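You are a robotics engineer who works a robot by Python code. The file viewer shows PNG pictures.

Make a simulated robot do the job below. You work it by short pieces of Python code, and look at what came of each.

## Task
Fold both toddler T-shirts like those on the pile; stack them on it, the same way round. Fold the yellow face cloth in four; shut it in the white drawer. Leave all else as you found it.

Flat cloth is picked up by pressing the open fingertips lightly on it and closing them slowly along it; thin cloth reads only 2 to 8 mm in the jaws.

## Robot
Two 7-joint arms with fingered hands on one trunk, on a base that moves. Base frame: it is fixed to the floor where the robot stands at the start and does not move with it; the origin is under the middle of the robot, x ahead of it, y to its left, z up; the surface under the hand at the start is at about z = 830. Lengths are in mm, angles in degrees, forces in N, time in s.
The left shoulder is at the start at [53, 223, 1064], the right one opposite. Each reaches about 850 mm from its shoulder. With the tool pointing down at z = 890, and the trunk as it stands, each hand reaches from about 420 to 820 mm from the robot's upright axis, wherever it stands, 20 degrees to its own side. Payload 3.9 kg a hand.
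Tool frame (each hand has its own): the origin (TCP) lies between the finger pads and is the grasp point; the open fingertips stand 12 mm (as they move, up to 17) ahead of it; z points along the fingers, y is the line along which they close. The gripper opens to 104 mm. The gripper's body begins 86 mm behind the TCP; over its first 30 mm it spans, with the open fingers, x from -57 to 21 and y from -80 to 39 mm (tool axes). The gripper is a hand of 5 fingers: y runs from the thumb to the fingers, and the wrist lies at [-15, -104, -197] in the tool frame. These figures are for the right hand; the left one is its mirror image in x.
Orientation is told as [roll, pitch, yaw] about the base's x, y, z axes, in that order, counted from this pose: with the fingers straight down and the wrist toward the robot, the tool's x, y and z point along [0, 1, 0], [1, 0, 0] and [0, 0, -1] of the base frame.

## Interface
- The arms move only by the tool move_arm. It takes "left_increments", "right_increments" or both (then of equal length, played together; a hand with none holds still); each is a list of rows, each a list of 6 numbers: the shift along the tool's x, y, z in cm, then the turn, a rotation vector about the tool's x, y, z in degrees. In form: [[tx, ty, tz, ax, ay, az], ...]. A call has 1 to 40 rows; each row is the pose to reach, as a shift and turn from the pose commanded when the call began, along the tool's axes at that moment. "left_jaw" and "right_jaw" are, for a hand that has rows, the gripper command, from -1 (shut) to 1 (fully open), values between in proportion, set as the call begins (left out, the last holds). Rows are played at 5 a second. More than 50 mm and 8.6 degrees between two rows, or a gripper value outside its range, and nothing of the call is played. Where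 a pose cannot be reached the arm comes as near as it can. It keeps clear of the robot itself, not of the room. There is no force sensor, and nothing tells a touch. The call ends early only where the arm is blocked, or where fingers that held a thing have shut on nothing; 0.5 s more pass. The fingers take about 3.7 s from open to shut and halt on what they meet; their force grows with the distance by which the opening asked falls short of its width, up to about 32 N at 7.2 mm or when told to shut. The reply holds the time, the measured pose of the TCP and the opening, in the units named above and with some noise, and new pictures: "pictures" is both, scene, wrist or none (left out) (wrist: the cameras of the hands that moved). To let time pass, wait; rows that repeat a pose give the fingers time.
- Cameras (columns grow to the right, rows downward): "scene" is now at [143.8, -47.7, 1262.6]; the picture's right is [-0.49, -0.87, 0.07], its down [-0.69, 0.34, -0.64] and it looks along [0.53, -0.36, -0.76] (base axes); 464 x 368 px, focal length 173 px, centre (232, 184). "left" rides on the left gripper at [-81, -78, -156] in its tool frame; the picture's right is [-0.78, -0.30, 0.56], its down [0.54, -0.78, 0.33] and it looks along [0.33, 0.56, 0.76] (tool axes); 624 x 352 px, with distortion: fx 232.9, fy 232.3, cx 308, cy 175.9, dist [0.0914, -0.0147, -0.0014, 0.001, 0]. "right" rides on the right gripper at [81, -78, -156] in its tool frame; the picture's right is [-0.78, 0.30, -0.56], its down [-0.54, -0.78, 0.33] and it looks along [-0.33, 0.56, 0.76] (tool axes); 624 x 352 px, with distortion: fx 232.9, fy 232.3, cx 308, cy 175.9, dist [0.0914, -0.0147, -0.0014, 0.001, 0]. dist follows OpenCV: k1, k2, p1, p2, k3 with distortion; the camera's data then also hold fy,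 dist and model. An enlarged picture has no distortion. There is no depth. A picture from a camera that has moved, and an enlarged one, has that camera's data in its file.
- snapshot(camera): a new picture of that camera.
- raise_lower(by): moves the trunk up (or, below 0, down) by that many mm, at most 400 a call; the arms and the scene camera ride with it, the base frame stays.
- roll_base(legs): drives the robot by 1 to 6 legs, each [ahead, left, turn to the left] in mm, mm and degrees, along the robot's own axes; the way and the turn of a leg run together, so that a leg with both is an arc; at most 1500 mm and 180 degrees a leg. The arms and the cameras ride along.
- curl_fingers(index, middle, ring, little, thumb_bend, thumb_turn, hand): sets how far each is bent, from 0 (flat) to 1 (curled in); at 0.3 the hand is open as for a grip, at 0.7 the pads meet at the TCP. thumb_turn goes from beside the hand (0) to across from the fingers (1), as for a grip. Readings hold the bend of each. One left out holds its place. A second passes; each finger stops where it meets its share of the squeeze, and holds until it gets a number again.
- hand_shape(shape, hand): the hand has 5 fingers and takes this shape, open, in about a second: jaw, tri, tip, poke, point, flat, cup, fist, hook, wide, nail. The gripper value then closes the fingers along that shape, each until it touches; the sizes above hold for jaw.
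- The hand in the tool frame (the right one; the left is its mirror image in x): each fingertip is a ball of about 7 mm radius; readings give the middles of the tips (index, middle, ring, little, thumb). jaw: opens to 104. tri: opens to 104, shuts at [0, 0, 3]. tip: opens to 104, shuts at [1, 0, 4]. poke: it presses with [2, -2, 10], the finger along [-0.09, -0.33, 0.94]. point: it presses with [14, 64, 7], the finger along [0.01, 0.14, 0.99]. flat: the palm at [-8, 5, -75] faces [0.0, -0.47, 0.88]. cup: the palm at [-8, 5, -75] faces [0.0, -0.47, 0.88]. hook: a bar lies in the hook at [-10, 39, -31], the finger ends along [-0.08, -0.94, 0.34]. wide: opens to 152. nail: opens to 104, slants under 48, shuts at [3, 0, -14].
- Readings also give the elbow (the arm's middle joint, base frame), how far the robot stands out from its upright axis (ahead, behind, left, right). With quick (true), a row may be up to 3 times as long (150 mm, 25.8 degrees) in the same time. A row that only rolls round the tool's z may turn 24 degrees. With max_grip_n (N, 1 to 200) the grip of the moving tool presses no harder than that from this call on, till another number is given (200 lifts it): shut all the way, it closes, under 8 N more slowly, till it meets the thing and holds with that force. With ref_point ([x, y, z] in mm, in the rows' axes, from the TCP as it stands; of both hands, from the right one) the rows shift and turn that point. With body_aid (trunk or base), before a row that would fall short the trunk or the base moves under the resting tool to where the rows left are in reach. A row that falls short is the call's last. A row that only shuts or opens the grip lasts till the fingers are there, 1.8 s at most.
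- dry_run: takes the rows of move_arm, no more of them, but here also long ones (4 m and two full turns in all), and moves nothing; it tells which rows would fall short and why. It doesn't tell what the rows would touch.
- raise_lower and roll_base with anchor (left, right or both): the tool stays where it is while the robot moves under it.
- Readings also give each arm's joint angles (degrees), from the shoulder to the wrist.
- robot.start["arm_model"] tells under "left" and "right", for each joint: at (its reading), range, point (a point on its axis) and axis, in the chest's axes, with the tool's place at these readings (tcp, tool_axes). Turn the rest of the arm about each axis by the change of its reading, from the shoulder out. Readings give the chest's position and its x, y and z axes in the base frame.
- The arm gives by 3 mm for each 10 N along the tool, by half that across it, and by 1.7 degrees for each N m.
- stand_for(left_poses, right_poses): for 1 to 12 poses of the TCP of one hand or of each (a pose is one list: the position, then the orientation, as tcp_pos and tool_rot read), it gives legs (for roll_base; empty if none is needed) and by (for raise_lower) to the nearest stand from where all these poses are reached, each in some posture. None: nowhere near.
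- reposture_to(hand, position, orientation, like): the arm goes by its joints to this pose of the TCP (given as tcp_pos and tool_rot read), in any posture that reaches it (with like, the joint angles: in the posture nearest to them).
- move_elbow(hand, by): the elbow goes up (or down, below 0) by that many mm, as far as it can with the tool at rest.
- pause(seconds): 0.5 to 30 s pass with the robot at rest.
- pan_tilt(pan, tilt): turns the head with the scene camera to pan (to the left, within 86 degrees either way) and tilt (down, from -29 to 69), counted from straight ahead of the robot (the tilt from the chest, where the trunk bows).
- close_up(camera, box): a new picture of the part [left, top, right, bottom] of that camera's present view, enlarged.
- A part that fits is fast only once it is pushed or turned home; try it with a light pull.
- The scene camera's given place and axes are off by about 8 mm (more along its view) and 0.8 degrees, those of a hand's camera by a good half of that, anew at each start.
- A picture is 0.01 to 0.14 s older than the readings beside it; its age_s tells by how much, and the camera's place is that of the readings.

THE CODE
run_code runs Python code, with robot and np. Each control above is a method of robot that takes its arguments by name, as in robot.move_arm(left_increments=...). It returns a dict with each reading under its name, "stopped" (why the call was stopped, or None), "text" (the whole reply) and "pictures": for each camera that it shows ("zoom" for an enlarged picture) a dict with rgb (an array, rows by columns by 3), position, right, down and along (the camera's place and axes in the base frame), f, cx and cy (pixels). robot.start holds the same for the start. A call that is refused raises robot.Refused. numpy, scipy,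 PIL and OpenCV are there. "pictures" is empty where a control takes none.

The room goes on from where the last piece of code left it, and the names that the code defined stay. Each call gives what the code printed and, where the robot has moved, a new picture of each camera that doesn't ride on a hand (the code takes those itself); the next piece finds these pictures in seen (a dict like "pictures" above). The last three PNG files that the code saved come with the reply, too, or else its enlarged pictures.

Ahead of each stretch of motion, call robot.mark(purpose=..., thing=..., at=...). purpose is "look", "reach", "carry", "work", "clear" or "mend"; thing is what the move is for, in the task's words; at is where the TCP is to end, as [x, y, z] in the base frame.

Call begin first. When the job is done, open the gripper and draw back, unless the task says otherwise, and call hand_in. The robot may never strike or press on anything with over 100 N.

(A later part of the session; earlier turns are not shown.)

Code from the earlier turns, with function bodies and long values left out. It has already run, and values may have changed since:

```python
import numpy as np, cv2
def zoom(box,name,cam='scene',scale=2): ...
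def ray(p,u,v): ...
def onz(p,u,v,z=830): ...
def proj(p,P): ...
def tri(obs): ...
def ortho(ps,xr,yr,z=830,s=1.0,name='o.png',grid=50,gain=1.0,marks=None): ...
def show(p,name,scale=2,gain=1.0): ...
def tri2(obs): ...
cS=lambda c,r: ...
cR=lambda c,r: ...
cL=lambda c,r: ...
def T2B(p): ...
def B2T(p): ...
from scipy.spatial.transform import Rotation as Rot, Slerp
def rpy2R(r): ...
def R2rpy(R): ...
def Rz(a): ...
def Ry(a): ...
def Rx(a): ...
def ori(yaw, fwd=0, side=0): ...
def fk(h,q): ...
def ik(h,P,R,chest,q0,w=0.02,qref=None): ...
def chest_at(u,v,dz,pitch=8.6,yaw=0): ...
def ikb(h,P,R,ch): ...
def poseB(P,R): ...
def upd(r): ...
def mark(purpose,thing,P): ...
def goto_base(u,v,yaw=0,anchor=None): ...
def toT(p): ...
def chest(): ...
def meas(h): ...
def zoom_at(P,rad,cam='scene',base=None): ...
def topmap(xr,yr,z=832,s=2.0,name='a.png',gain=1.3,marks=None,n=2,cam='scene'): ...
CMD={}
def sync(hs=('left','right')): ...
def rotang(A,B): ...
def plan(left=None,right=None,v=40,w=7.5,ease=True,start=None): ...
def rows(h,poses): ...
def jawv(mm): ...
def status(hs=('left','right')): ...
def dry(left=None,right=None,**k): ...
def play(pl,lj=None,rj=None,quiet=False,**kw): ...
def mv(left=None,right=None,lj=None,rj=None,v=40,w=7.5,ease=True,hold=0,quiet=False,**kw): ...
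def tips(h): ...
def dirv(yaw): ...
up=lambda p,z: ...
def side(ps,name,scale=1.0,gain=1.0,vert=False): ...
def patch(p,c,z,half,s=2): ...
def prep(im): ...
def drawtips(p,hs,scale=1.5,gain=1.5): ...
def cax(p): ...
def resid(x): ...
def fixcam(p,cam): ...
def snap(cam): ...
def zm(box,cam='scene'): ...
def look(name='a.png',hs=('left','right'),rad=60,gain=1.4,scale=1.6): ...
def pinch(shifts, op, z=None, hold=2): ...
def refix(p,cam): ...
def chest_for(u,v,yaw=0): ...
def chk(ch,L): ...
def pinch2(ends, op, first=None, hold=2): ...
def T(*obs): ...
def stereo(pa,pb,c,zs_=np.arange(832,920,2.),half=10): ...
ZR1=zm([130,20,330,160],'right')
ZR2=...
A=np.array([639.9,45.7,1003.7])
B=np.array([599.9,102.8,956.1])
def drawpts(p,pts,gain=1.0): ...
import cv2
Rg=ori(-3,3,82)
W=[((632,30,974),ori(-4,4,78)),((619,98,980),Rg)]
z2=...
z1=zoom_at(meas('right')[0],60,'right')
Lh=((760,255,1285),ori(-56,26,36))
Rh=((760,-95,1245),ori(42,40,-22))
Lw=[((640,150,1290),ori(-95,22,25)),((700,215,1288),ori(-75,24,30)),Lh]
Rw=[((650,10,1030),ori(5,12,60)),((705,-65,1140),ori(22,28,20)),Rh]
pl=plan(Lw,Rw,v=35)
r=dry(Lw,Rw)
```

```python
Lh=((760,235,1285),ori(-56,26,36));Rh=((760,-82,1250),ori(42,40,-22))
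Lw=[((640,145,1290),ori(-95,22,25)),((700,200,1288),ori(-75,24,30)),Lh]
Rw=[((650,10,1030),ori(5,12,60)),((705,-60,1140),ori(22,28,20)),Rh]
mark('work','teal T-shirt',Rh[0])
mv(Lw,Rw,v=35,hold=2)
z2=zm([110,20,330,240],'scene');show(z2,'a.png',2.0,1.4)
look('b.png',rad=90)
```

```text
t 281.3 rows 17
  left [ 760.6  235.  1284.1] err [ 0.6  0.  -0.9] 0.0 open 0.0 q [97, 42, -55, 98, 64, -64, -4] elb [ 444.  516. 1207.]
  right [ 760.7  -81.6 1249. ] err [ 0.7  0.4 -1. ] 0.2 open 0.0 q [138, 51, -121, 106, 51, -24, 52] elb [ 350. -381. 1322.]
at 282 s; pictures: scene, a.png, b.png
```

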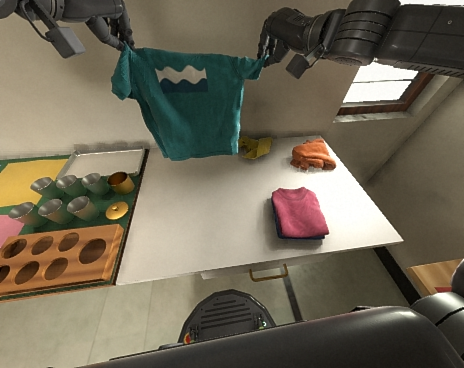

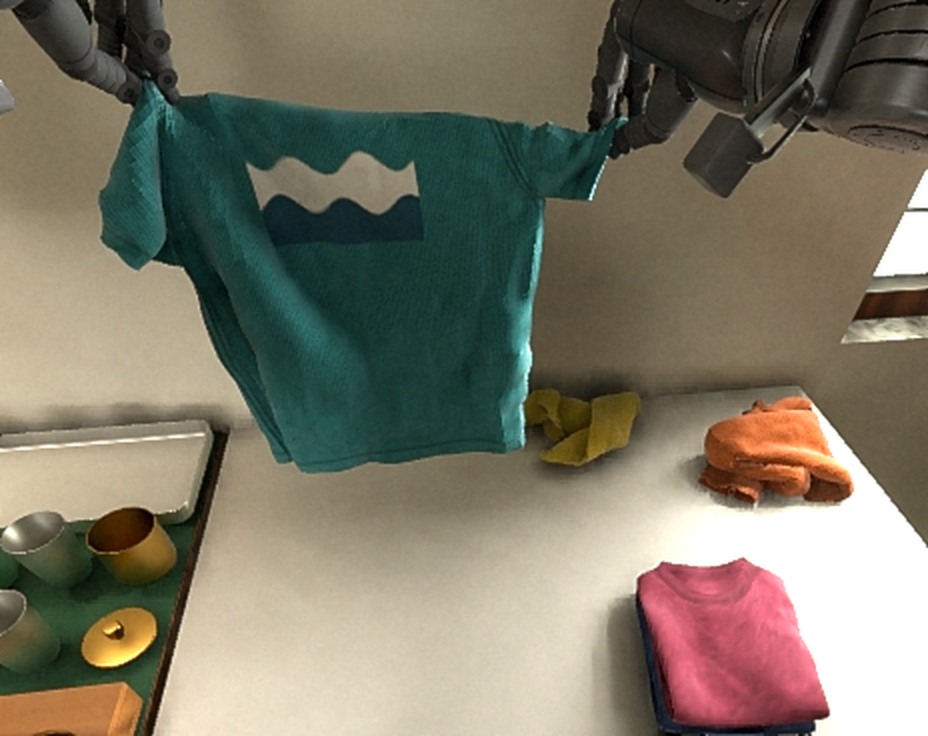

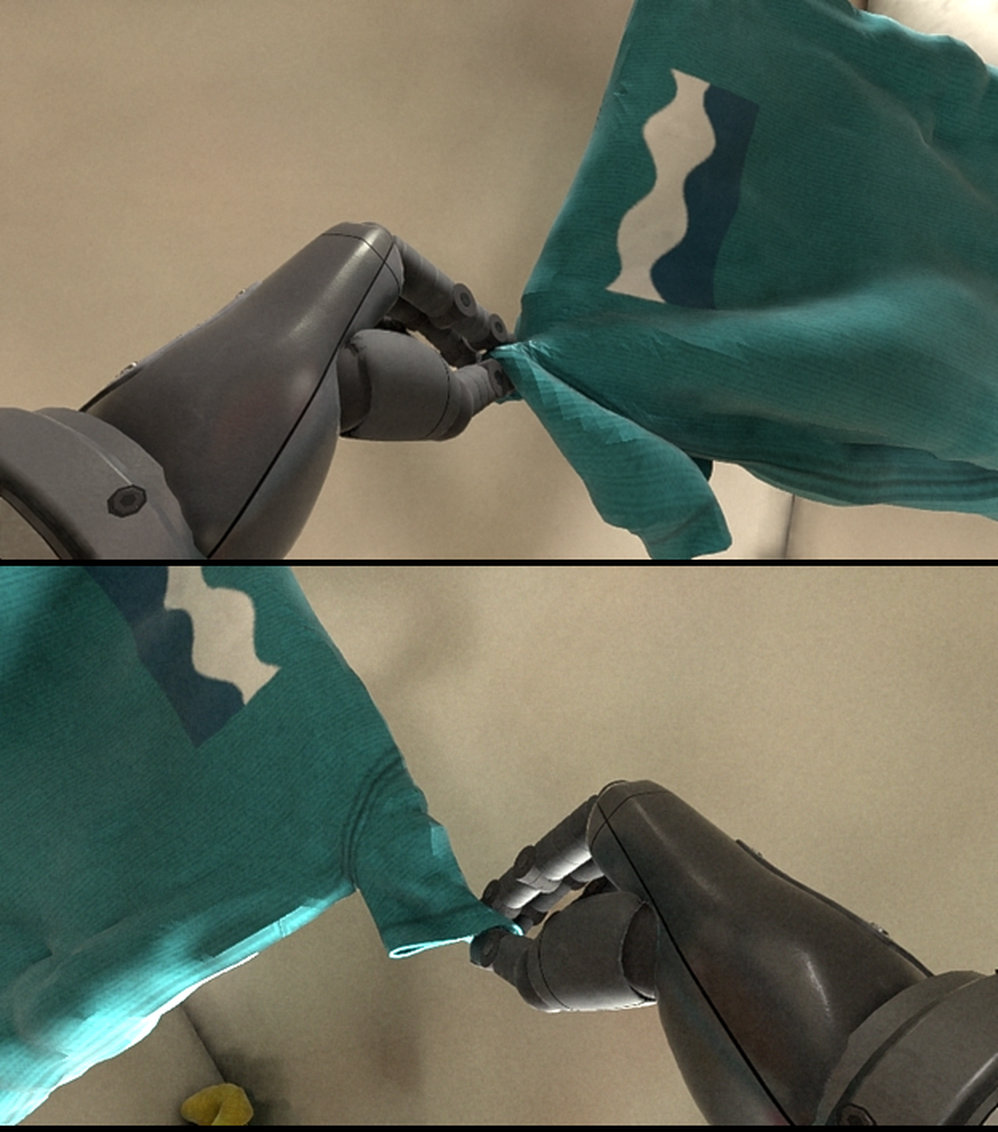

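```python
def onu(p,x,y,u):
    o=p['position'];d=ray(p,x,y)
    if isinstance(d,tuple): o,d=d
    return o+d*(u-o[0])/d[0]
for n,(x,y) in dict(hemL=(272,460),hemL2=(305,472),hemR=(523,450),printBL=(272,245),printBR=(424,238),armR=(540,197)).items():
    print(n,onu(z2,x/2,y/2,760).round())
def laypath(L0,R0,u1,zL,zR,uL,uR,vL,vR,oL,oR):
    pass
oL0=ori(-56,26,36);oR0=ori(42,40,-22)
for oL,oR in ((ori(-56,20,30),ori(48,25,-25)),(ori(-56,12,20),ori(50,15,-18)),(ori(-56,5,10),ori(50,5,-10))):
    Lw=[((850,242,1250),oL0),((850,242,1195),oL0),((770,242,1100),oL0),((640,242,965),Slerp([0,1],Rot.from_matrix([oL0,oL]))(0.6).as_matrix()),((555,242,885),oL),((515,242,858),oL)]
    Rw=[((850,-85,1213),oR0),((850,-85,1158),oR0),((775,-85,1068),oR0),((660,-85,945),Slerp([0,1],Rot.from_matrix([oR0,oR]))(0.6).as_matrix()),((585,-85,878),oR),((550,-85,858),oR)]
    r=dry(Lw,Rw);print(r['text'][:260])
    if 'every row' in r['text']: break
```

```text
hemL [760. 248. 963.]
hemL2 [760. 219. 942.]
hemR [760. -26. 945.]
printBL [ 760.  185. 1181.]
printBR [ 760.   64. 1180.]
armR [ 760.  -31. 1207.]
dry 17 every row is in reach
left fingertips at the last pose, as now bent (base frame): [[562.0, 65.0, 852.0], [575.0, 79.0, 860.0], [585.0, 87.0, 871.0], [591.0, 93.0, 889.0], [563.0, 81.0, 853.0]]
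right fingertips at the last pose, as now bent (base frame): [[502.0, -239.0, 853.0], [507.0, -255.0, 859.0], [507.0, -270.0, 868.0], [507.0, -281.0, 885.0], [494.0, -251.0, 850.0]]
every row is in reach
left fingertips at the last pose, as now bent (base frame): [[562.0, 65.0, 852.0], [575.0, 79.0, 860.0], [585.0, 87.0, 871.0], [591.0, 93.0, 889.0], [563.0, 81.0, 853.0]]
right fingertips at the last pose, as now bent (base frame): [[502.
at 282 s; pictures: scene
```

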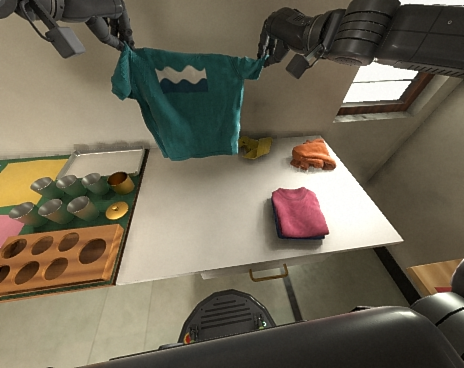

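```python
oL,oR=ori(-56,20,30),ori(48,25,-25)
mid=lambda a,b,f:Slerp([0,1],Rot.from_matrix([a,b]))(f).as_matrix()
Lw=[((840,240,1250),oL0),((850,242,1182),oL0),((775,242,1117),oL0),((640,242,985),mid(oL0,oL,.6)),((555,242,897),oL),((505,242,858),oL)]
Rw=[((840,-84,1215),oR0),((850,-85,1147),oR0),((780,-85,1087),oR0),((660,-85,970),mid(oR0,oR,.6)),((585,-85,892),oR),((540,-85,858),oR)]
r=dry(Lw,Rw);print(r['text'][:60])
if 'every row' in r['text']:
    mark('work','teal T-shirt',Rw[-1][0])
    mv(Lw,Rw,v=28)
    ps=topmap((394,987),(-200,380),835,1.5,'a.png')
    look('b.png',rad=110)
```

```text
dry 17 every row is in reach
left fingertips at the last pose, as now bent (base frame): [[553.0, 68.0, 852.0], [565.0, 82.0, 860.0], [575.0, 90.0, 871.0], [581.0, 96.0, 888.0], [553.0, 84.0, 853.0]]
right fingertips at the last pose, as now bent (base frame): [[493.0, -236.0, 853.0], [498.0, -252.0, 859.0], [498.0, -267.0, 868.0], [498.0, -278.0, 884.0], [485.0, -248.0, 850.0]]
every row is in reach
left fingertips at the last pose, as n
t 287.6 rows 24
  left [503.2 241.4 858.8] err [-1.8 -0.6  0.8] 0.2 open 0.0 q [16, 67, -62, 143, -18, -45, 39] elb [ 236.  605. 1037.]
  right [538.4 -84.  858.4] err [-1.6  1.   0.4] 0.3 open 0.0 q [63, 69, -109, 138, -31, -48, 73] elb [ 303. -436. 1102.]
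at 288 s; pictures: scene, a.png, b.png
```

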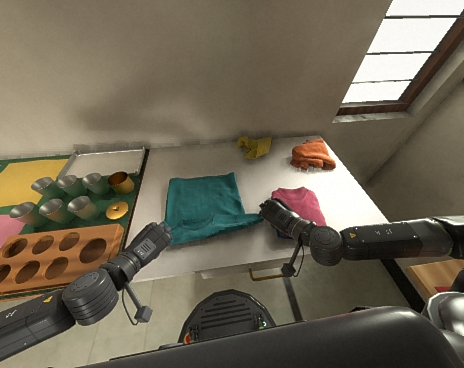

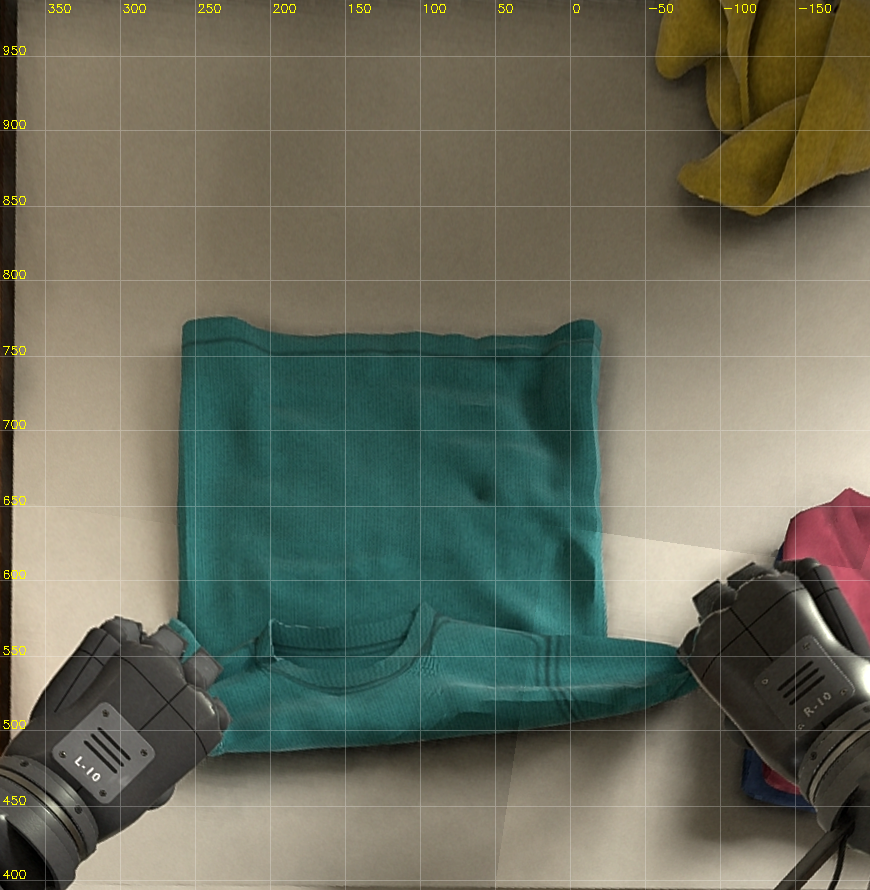

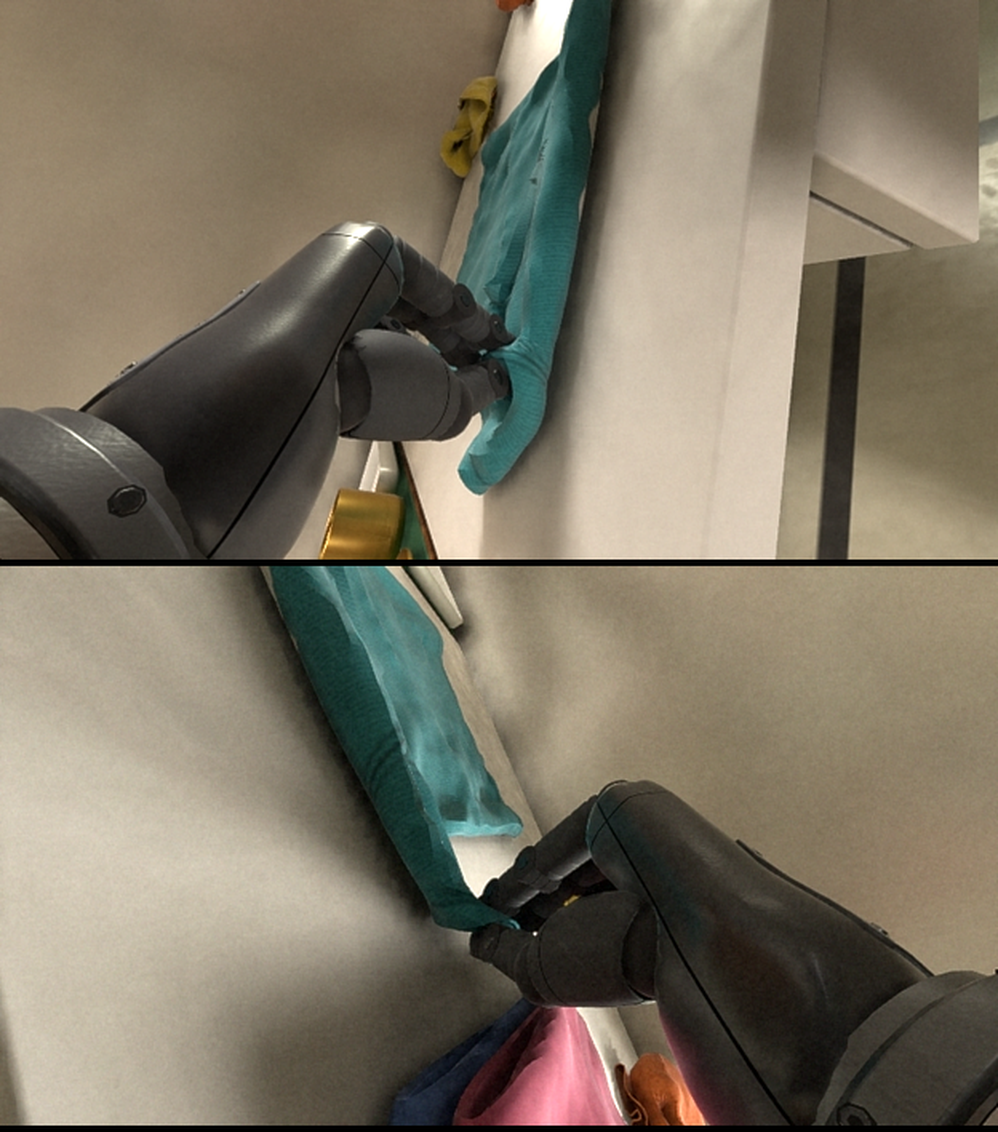

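```python
oL1,oR1=ori(-72,0,-10),ori(70,0,8)
Lw=[((470,238,856),mid(oL,oL1,.5)),((425,236,856),oL1),((425,250,930),oL1)]
Rw=[((505,-80,855),mid(oR,oR1,.5)),((455,-75,853),oR1),((455,-75,930),oR1)]
r=dry(Lw,Rw);print(r['text'][:260])
if 'every row' in r['text']:
    mark('clear','teal T-shirt',Lw[-1][0])
    play({'left':[CMD['left']]*3,'right':[CMD['right']]*3},lj=30,rj=30,quiet=True)
    mv(Lw,Rw,v=25)
    ps=topmap((340,900),(-200,380),835,1.5,'a.png')
    look('b.png',rad=150)
```

```text
dry 10 every row is in reach
left fingertips at the last pose, as now bent (base frame): [[472.0, 103.0, 926.0], [490.0, 109.0, 924.0], [507.0, 110.0, 925.0], [525.0, 109.0, 934.0], [479.0, 117.0, 927.0]]
right fingertips at the last pose, as now bent (base frame): [[409.0, -199.0, 925.0], [420.0, -215.0, 924.0], [433.0, -224.0, 926.0], [448.0, -234.0, 935.0], [406.0, -213.0, 927.0]]
every row is in reach
left fingertips at the last pose, as now bent (base frame): [[472.0, 103.0, 926.0], [490.0, 109.0, 924.0], [507.0, 110.0, 925.0], [525.0, 109.0, 934.0], [479.0, 117.0, 927.0]]
right fingertips at the last pose, as now bent (base frame): [
t 292.5 rows 11
  left [424.9 249.9 929.5] err [-0.1 -0.1 -0.5] 0.1 open 30.6 q [59, 75, -67, 139, 95, -56, -12] elb [ 281.  622. 1125.]
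  right [455.5 -74.8 929.1] err [ 0.5  0.2 -0.9] 0.3 open 29.1 q [110, 71, -122, 135, 100, -40, -13] elb [ 310. -440. 1201.]
at 293 s; pictures: scene, a.png, b.png
```

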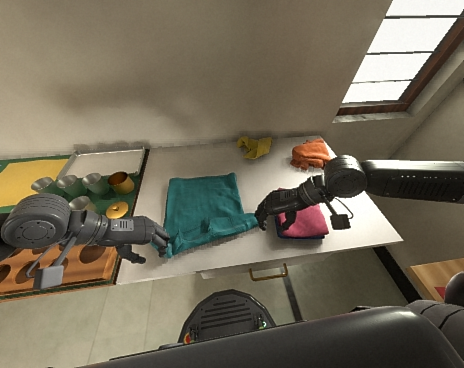

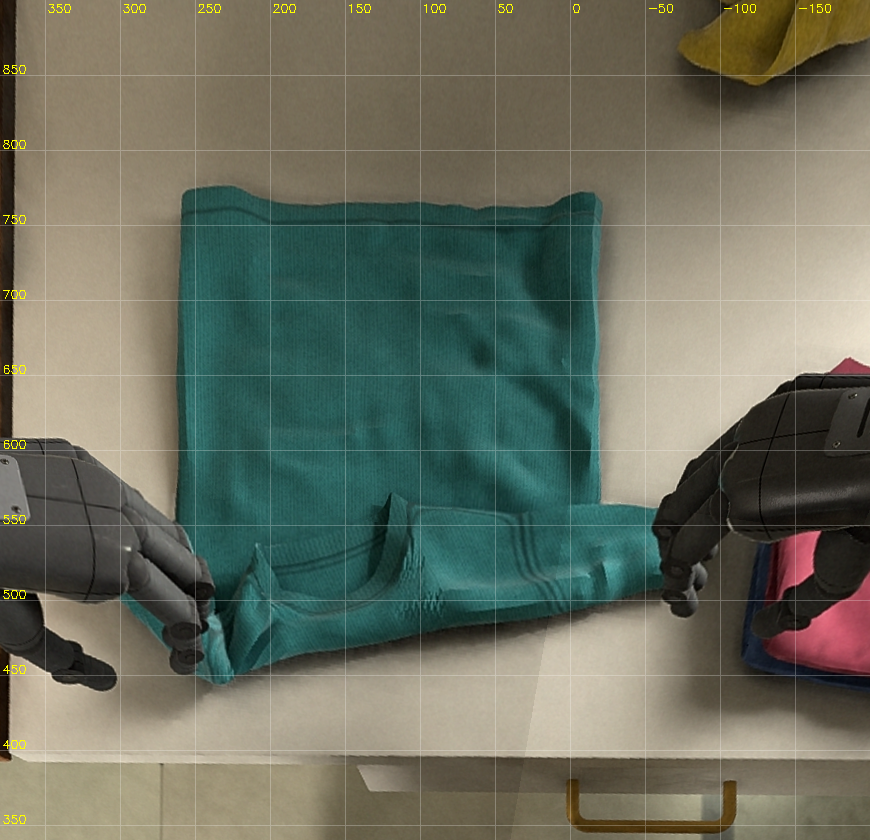

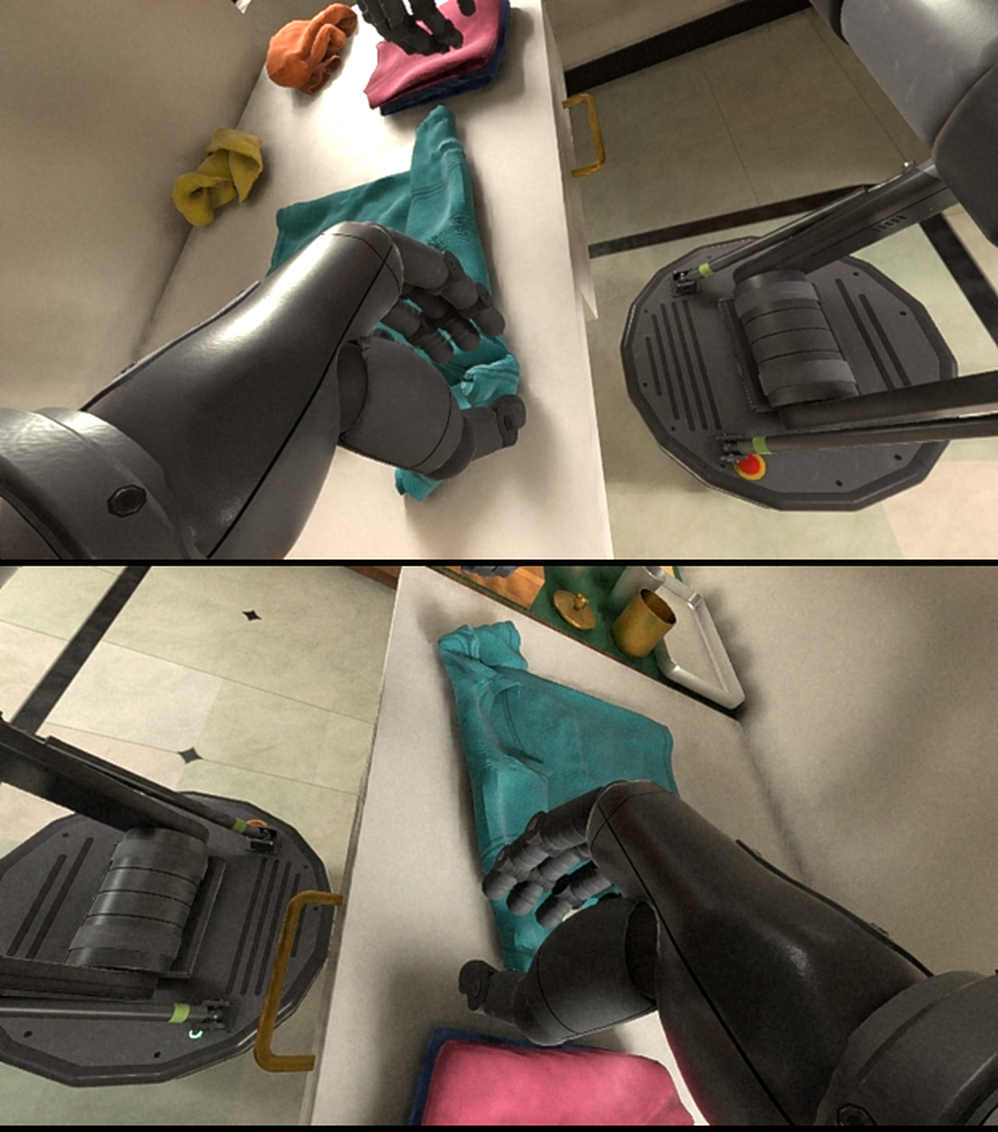

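```python
def tipsloc(h):
    P,R=meas(h)[:2];return (tips(h)-P)@R
print(tipsloc('left').round(1),tipsloc('right').round(1))
oLp=ori(-55,0,0);oRs=ori(78,0,14)
Lw=[((560,200,935),ori(-65,0,-3)),((730,125,900),oLp),((740,122,862),oLp)]
Rw=[((520,-10,930),ori(74,0,10)),((588,58,900),oRs),((590,60,868),oRs)]
r=dry(Lw+[((785,122,843),oLp)],Rw+[((415,60,850),ori(80,0,16))]);print(r['text'][:160])
if 'every row' in r['text']:
    mark('reach','teal T-shirt collar end',Rw[-1][0])
    mv(Lw,Rw,lj=70,rj=70,v=35)
    print(tips('left').round(1),tips('right').round(1))
    look('b.png',rad=110)
    ps=topmap((340,900),(-200,380),835,1.5,'a.png')
```

```text
[[ -6.3  22.5   3.2]
 [ 10.9  21.6   4.2]
 [ 26.3  21.8   0.3]
 [ 42.3  25.1 -12.3]
 [ -0.6 -23.8   3. ]] [[  5.5  22.4   4.2]
 [-10.8  22.4   4.3]
 [-27.9  23.2  -0. ]
 [-42.8  23.2 -12.3]
 [ -0.4 -23.1   3.4]]
dry 19 every row is in reach
left fingertips at the last pose, as now bent (base frame): [[786.0, -143.0, 839.0], [802.0, -138.0, 839.0], [817.0, -133.0, 843.0], [833.0, -131.0, 855.0], [778.0, -98.0, 840.0]]
right fingertips at the last pose, as now bent (base frame): [[418.0, -45.0, 847.0], [432.0, -52.0, 843.0], [448.0, -59.0, 841.0], [465.0, -67.0, 849.0], [402.0, -88.0, 847.0]]
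every row is in reach
left fingertips at the last pose, as now bent (base frame): [[786.0, -143.0, 839.0], [802.0, -138.0, 839.0], [817.0, -133.0, 843.0], [833.
t 296.2 rows 12
  left [740.2 121.6 861.6] err [ 0.2 -0.4 -0.4] 0.2 open 69.3 q [70, 25, -74, 76, 74, -54, -8] elb [ 476.  429. 1063.]
  right [590.   60.2 867.5] err [ 0.   0.2 -0.5] 0.3 open 73.2 q [91, 32, -110, 94, 120, -40, -30] elb [ 477. -295. 1162.]
[[759.5  83.4 858.2]
 [773.3  92.7 857.9]
 [786.3 102.4 860.7]
 [800.2 110.2 875.1]
 [715.5 157.1 858.2]] [[592.2 102.3 864.9]
 [608.3  98.9 861.4]
 [625.4  94.5 859.9]
 [642.8  94.  870.4]
 [579.9  18.3 865.4]]
at 296 s; pictures: scene, b.png, a.png
```

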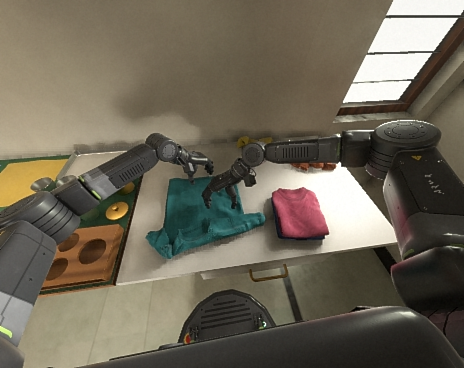

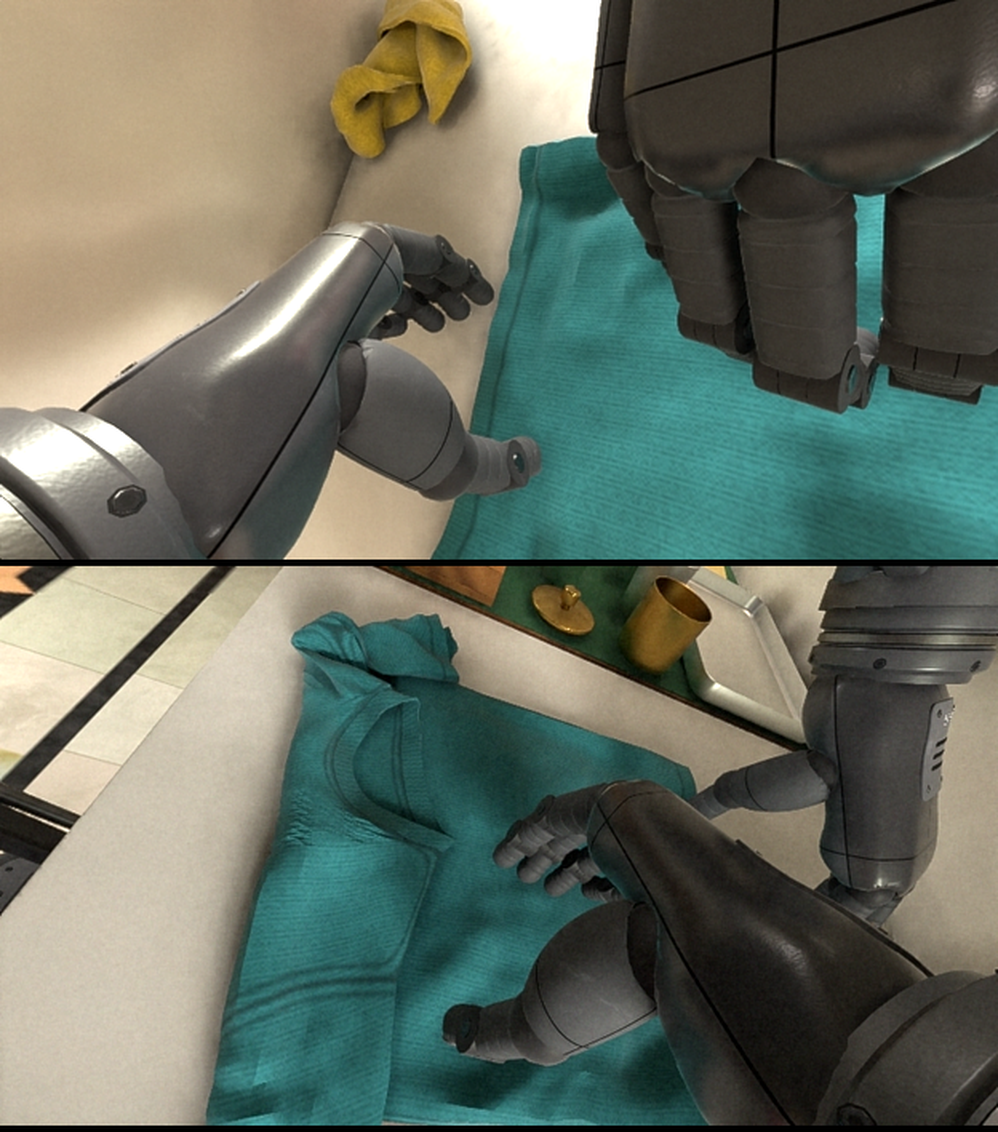

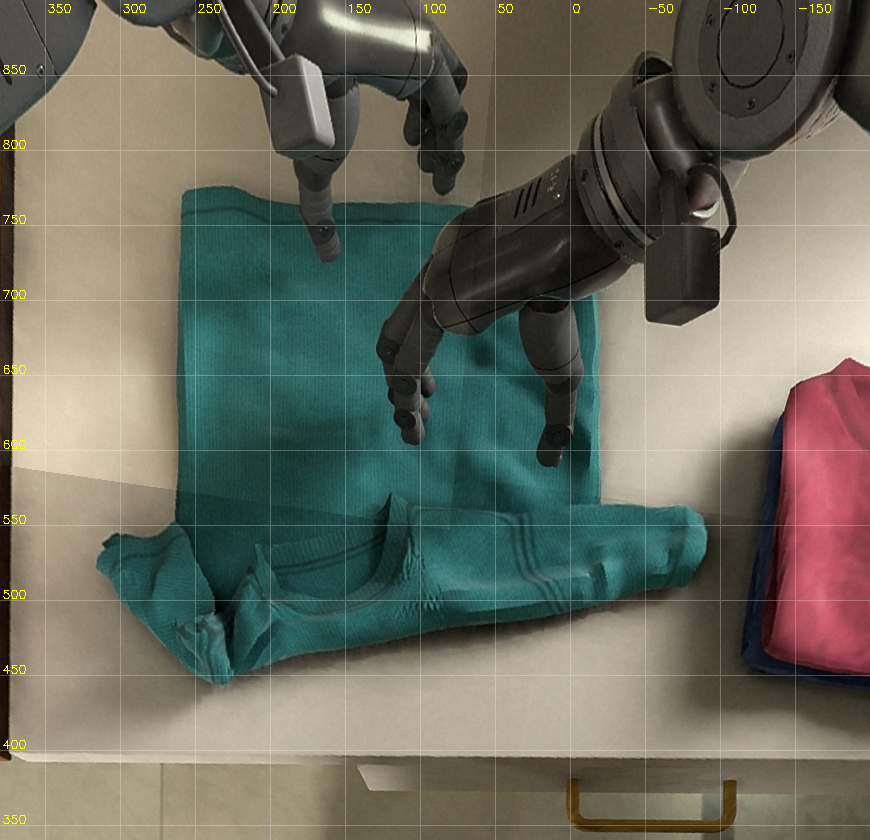

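```python
oRs=ori(80,0,7)
mark('work','teal T-shirt collar end',(420,62,850))
Lw=[((714,125,852),oLp),((713,125,844),oLp),((728,125,844),oLp),((752,125,844),oLp),((760,125,844),oLp),((760,125,844),oLp),((758,128,890),oLp)]
Rw=[((590,64,857),oRs),((585,66,849),oRs),((555,66,849),oRs),((500,66,852),ori(80,0,10)),((450,64,852),ori(80,0,13)),((415,62,851),ori(80,0,15)),((412,40,900),ori(80,0,15))]
r=dry(Lw,Rw);print(r['text'][:60])
if 'every row' in r['text']:
    mv(Lw,Rw,v=16)
    look('b.png',rad=160)
    ps=topmap((340,900),(-200,380),835,1.5,'a.png')
```

```text
dry 8 every row is in reach
left fingertips at the last pose, as now bent (base frame): [[768.0, -148.0, 886.0], [784.0, -143.0, 886.0], [800.0, -138.0, 889.0], [815.0, -135.0, 903.0], [748.0, -65.0, 887.0]]
right fingertips at the last pose, as now bent (base frame): [[418.0, -45.0, 897.0], [433.0, -53.0, 893.0], [448.0, -61.0, 891.0], [464.0, -67.0, 901.0], [384.0, -123.0, 896.0]]
every row is in reach
left fingertips at the last pose, as n
t 300.5 rows 18
  left [758.  127.3 888.9] err [-0.  -0.7 -1.1] 0.3 open 69.6 q [73, 24, -73, 72, 77, -57, -12] elb [ 484.  424. 1078.]
  right [411.6  40.3 899.4] err [-0.4  0.3 -0.6] 0.2 open 70.2 q [106, 42, -125, 134, 91, -26, 7] elb [ 439. -345. 1221.]
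at 300 s; pictures: scene, b.png, a.png
```

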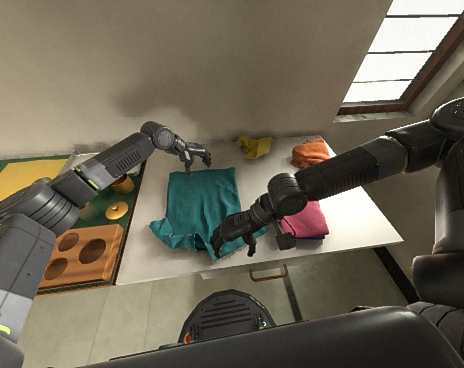

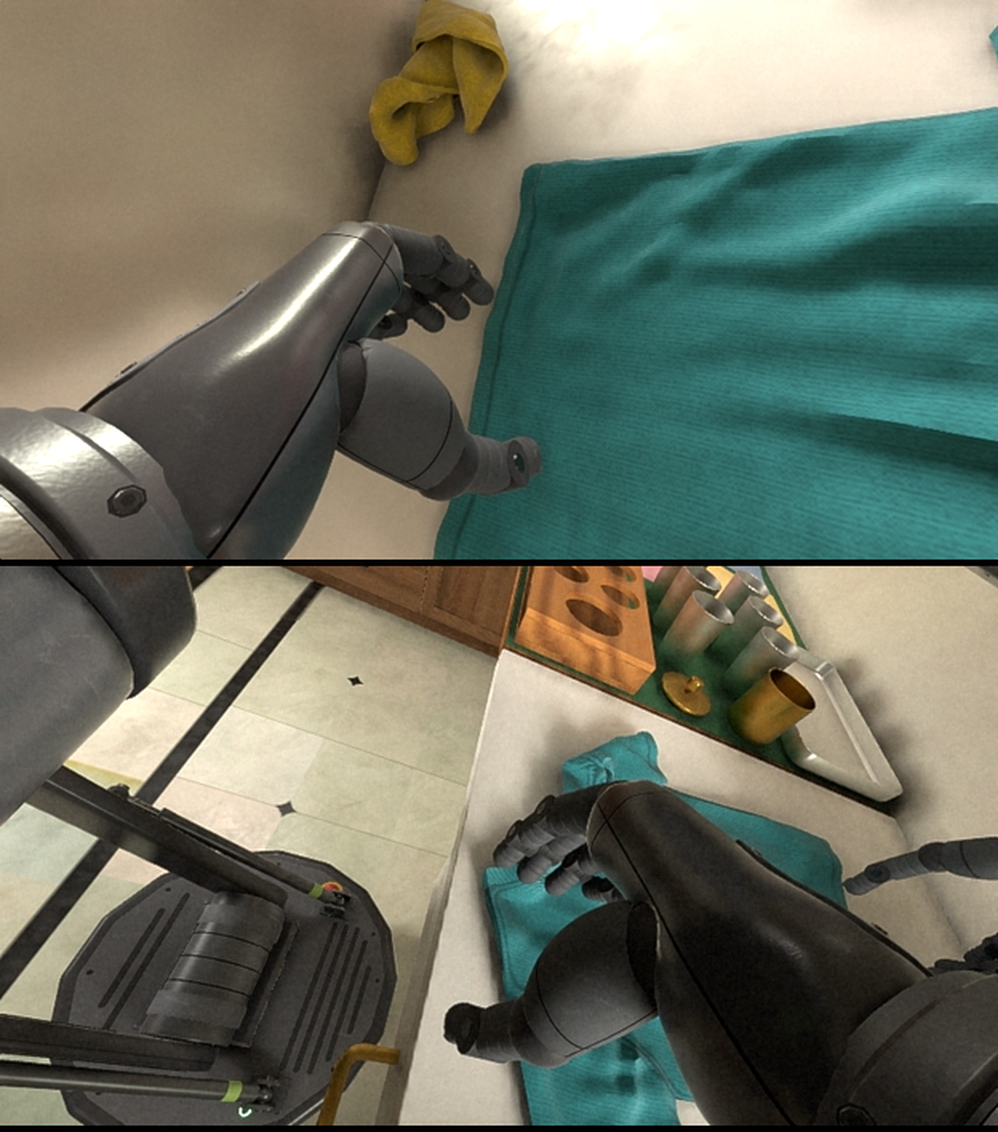

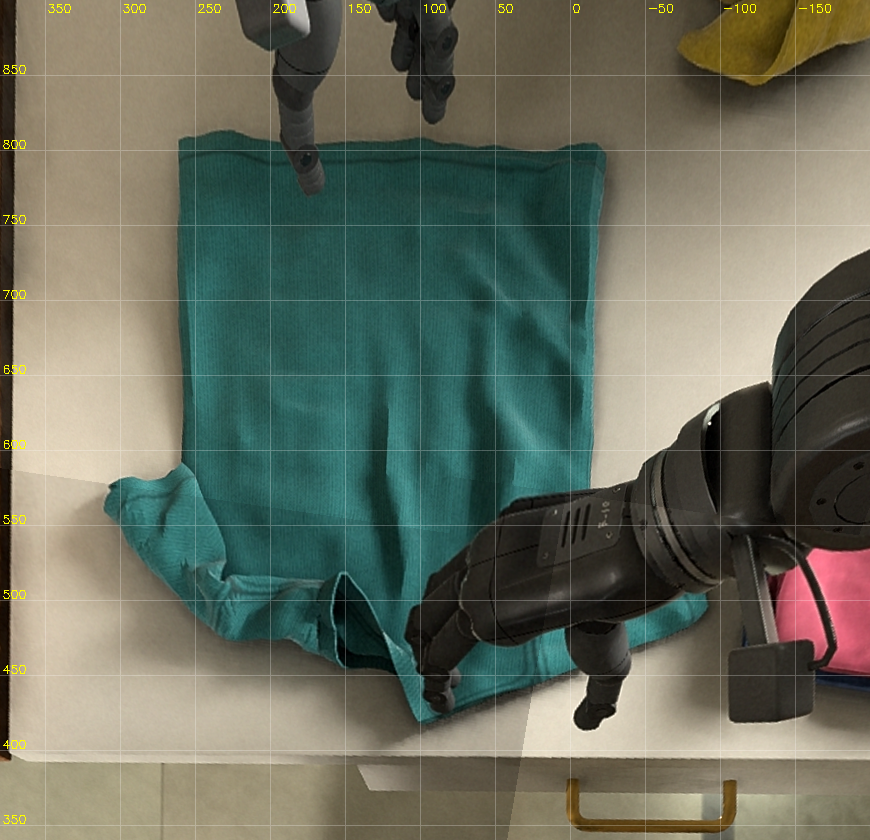

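```python
za=zoom_at((530,260,840),90,'right')
oLc=ori(-65,4,0)
Lw=[((680,220,915),ori(-60,2,0)),((560,295,895),oLc)]
Rw=[((430,45,900),ori(80,0,10)),((452,50,885),ori(80,0,4))]
mark('reach','teal T-shirt left cuff',Lw[-1][0])
mv(Lw,Rw,lj=40,v=35)
zb=zoom_at((530,270,840),90,'left');zc=zoom_at((520,240,840),100,'scene')
side([za,zb],'b.png',1.6,1.3,True)
show(zc,'c.png',2,1.5)
ortho([zb],(440,640),(170,370),840,4,'a.png',gain=1.4)
```

```text
t 303.1 rows 9
  left [559.6 294.8 894.9] err [-0.4 -0.2 -0.1] 0.1 open 40.2 q [57, 70, -66, 118, 92, -49, -25] elb [ 301.  612. 1106.]
  right [451.7  50.9 884.9] err [-0.3  0.9 -0.1] 0.2 open 70.2 q [104, 39, -123, 131, 70, -28, 20] elb [ 452. -330. 1214.]
at 303 s; pictures: scene, b.png, c.png, a.png
```

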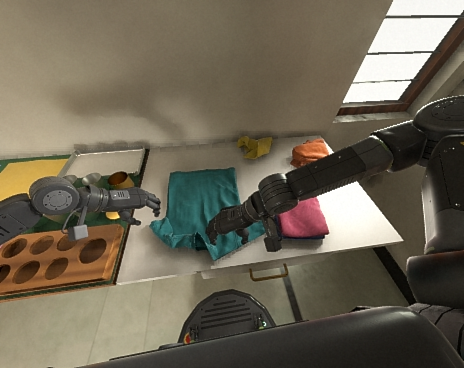

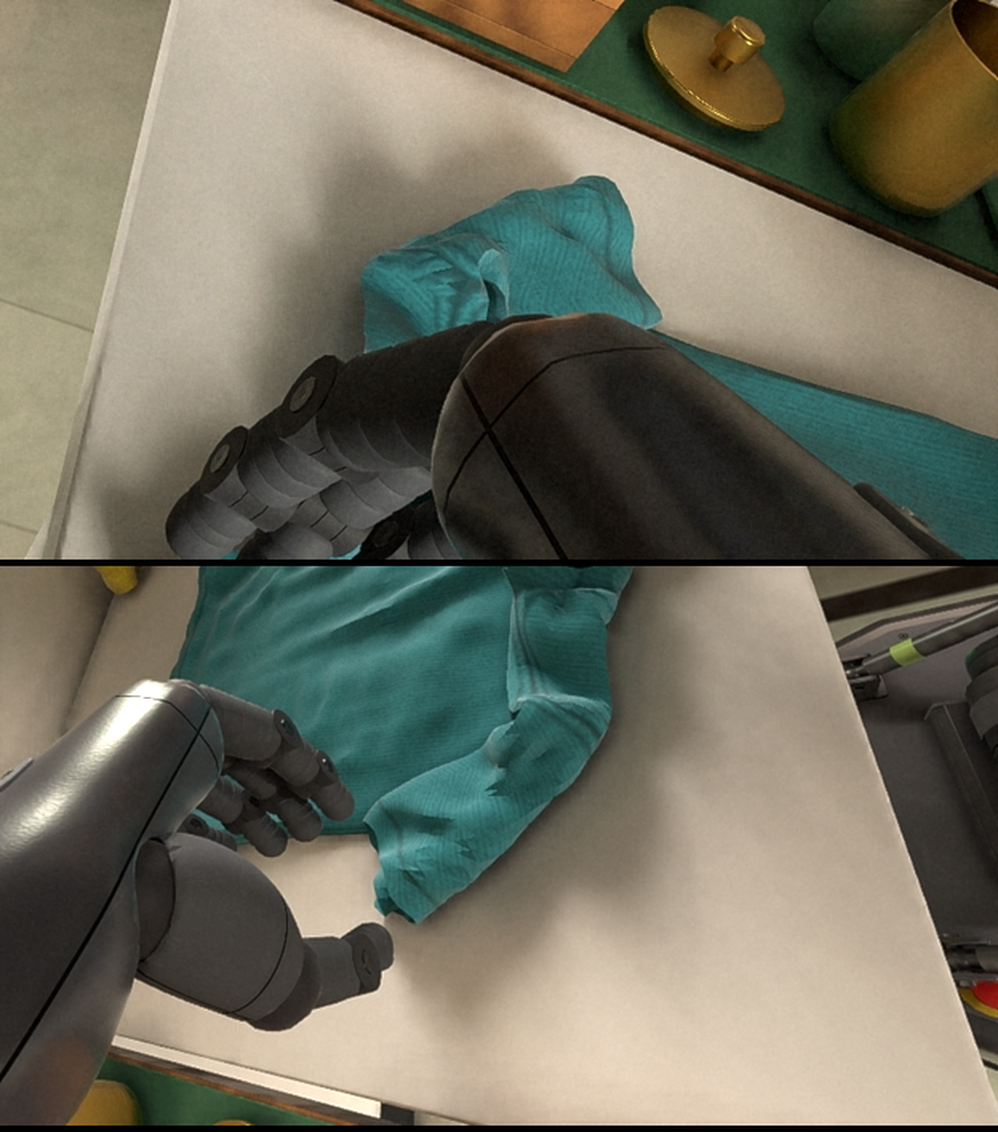

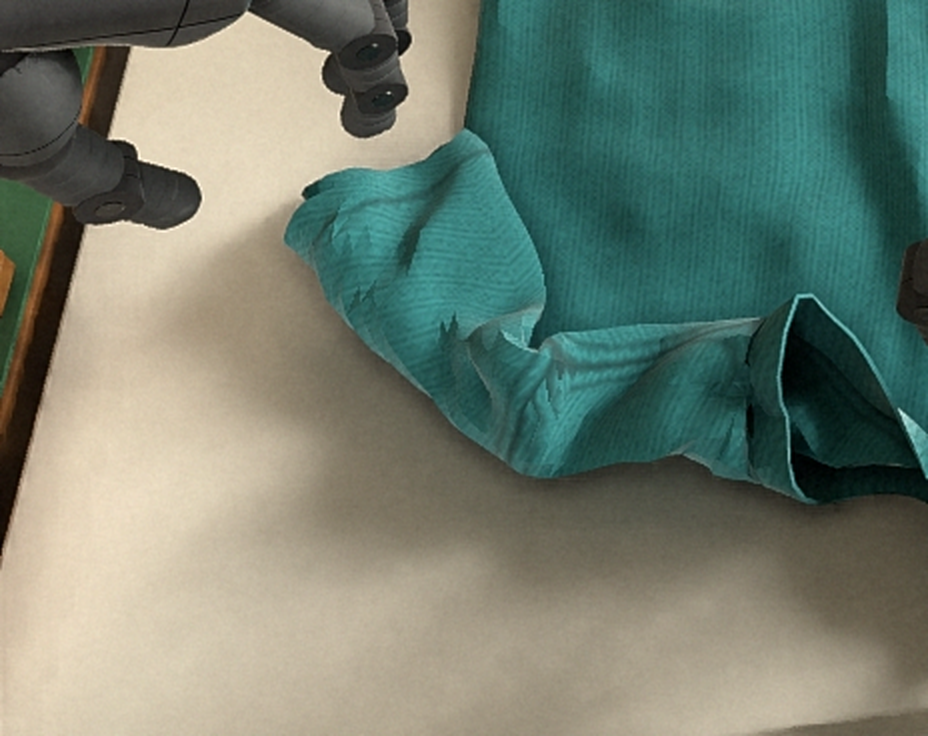

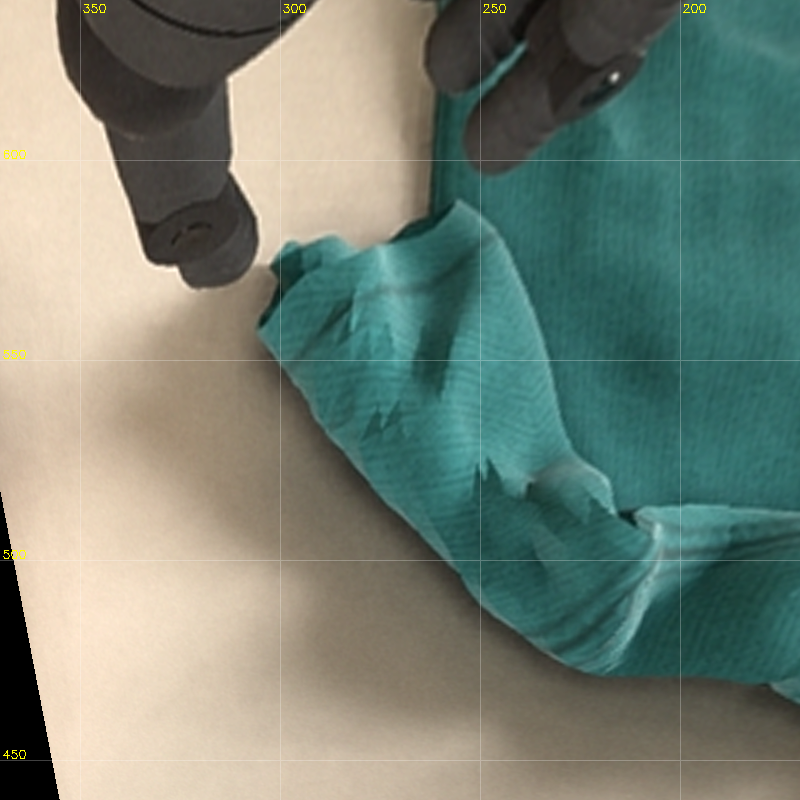

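```python
T((za,660,322,1.6),(zb,367,818-570,1.6),(zc,468,130,2))
T((zb,415,922-570,1.6),(zc,287,238,2))
T((zb,513,712-570,1.6),(zc,537,348,2))
T((zb,376,905-570,1.6),(zc,303,192,2))
T((zb,600,720-570,1.6),(zc,535,470,2),(za,368,265,1.6))
print(onz(zb,340/1.6,(835-570)/1.6,836),onz(zc,475/2,60/2,836))
print(tipsloc('left').round(1))
```

```text
[586.1 254.  842.9] [0.8, 0.6, 1.1]
[553.6 304.4 847.9] [0.3, 0.3]
[502.8 223.  861.4] [2.0, 2.0]
[565.9 298.8 856.5] [2.2, 2.2]
[472.8 225.6 844.8] [2.6, 0.9, 1.7]
[606.72190424 258.81333478 836.        ] [616.66566758 257.30785717 836.        ]
[[ -5.8  26.5   4.1]
 [ 10.6  26.2   3.7]
 [ 26.6  27.3   1.2]
 [ 42.6  29.  -11.9]
 [  0.5 -28.5   3.1]]
at 303 s; pictures: none, as the robot has not moved
```

```python
oLc=ori(12,-1,0);oRp=ori(80,0,1)
P0=np.array([576,271,842.5]);P1=P0-17*dirv(12)
oE=ori(-50,0,-6)
Lw=[((577,274,870),oLc),(P0,oLc)];Rw=[((456,55,862),oRp),((457,56,844),oRp)]
L2=[(P1+(-5,6,25),oLc),((505,310,885),mid(oLc,oE,.6)),((455,340,858),oE)]
r=dry(Lw+L2,None);print(r['text'][:160])
if 'every row' in r['text']:
    mark('reach','teal T-shirt left cuff',P0)
    mv(Lw,Rw,v=22,w=8)
    pinch2({'left':(P1,oLc)},40)
    za=zoom_at(meas('left')[0],60,'left')
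    mark('work','teal T-shirt left sleeve',L2[-1][0])
    mv(L2,v=20)
    zb=zoom_at(meas('left')[0]+(20,-50,-10),110,'left')
    side([za,zb],'b.png',1.6,1.3,True)
    ps=topmap((340,900),(-200,380),835,1.5,'a.png')
```

```text
dry 22 every row is in reach
left fingertips at the last pose, as now bent (base frame): [[540.0, 160.0, 855.0], [556.0, 166.0, 853.0], [571.0, 172.0, 854.0], [588.0, 177.0, 865.0], [525.0, 213.0, 855.0]]
every row is in reach
left fingertips at the last pose, as now bent (base frame): [[540.0, 160.0, 855.0], [556.0, 166.0, 853.0], [571.0, 172.0, 854.0], [588.0, 
t 306.2 rows 12
  left [576.3 270.7 844.4] err [ 0.3 -0.3  1.9] 0.1 open 40.2 q [50, 49, -69, 128, 25, -91, 82] elb [ 363.  547. 1025.]
  right [456.1  55.5 843.7] err [-0.9 -0.5 -0.3] 0.2 open 70.5 q [94, 38, -122, 129, 55, -30, 26] elb [ 460. -324. 1172.]
t 308.4 rows 9
  left [560.4 266.5 845.6] err [ 1.  -0.9  3.1] 0.4 open 0.0 q [48, 50, -70, 131, 24, -93, 84] elb [ 360.  547. 1022.]
t 311.8 rows 11
  left [455.3 339.2 857.7] err [ 0.3 -0.8 -0.3] 0.2 open 0.0 q [44, 89, -70, 133, 81, -34, -8] elb [ 212.  637. 1162.]
at 312 s; pictures: scene, b.png, a.png
```

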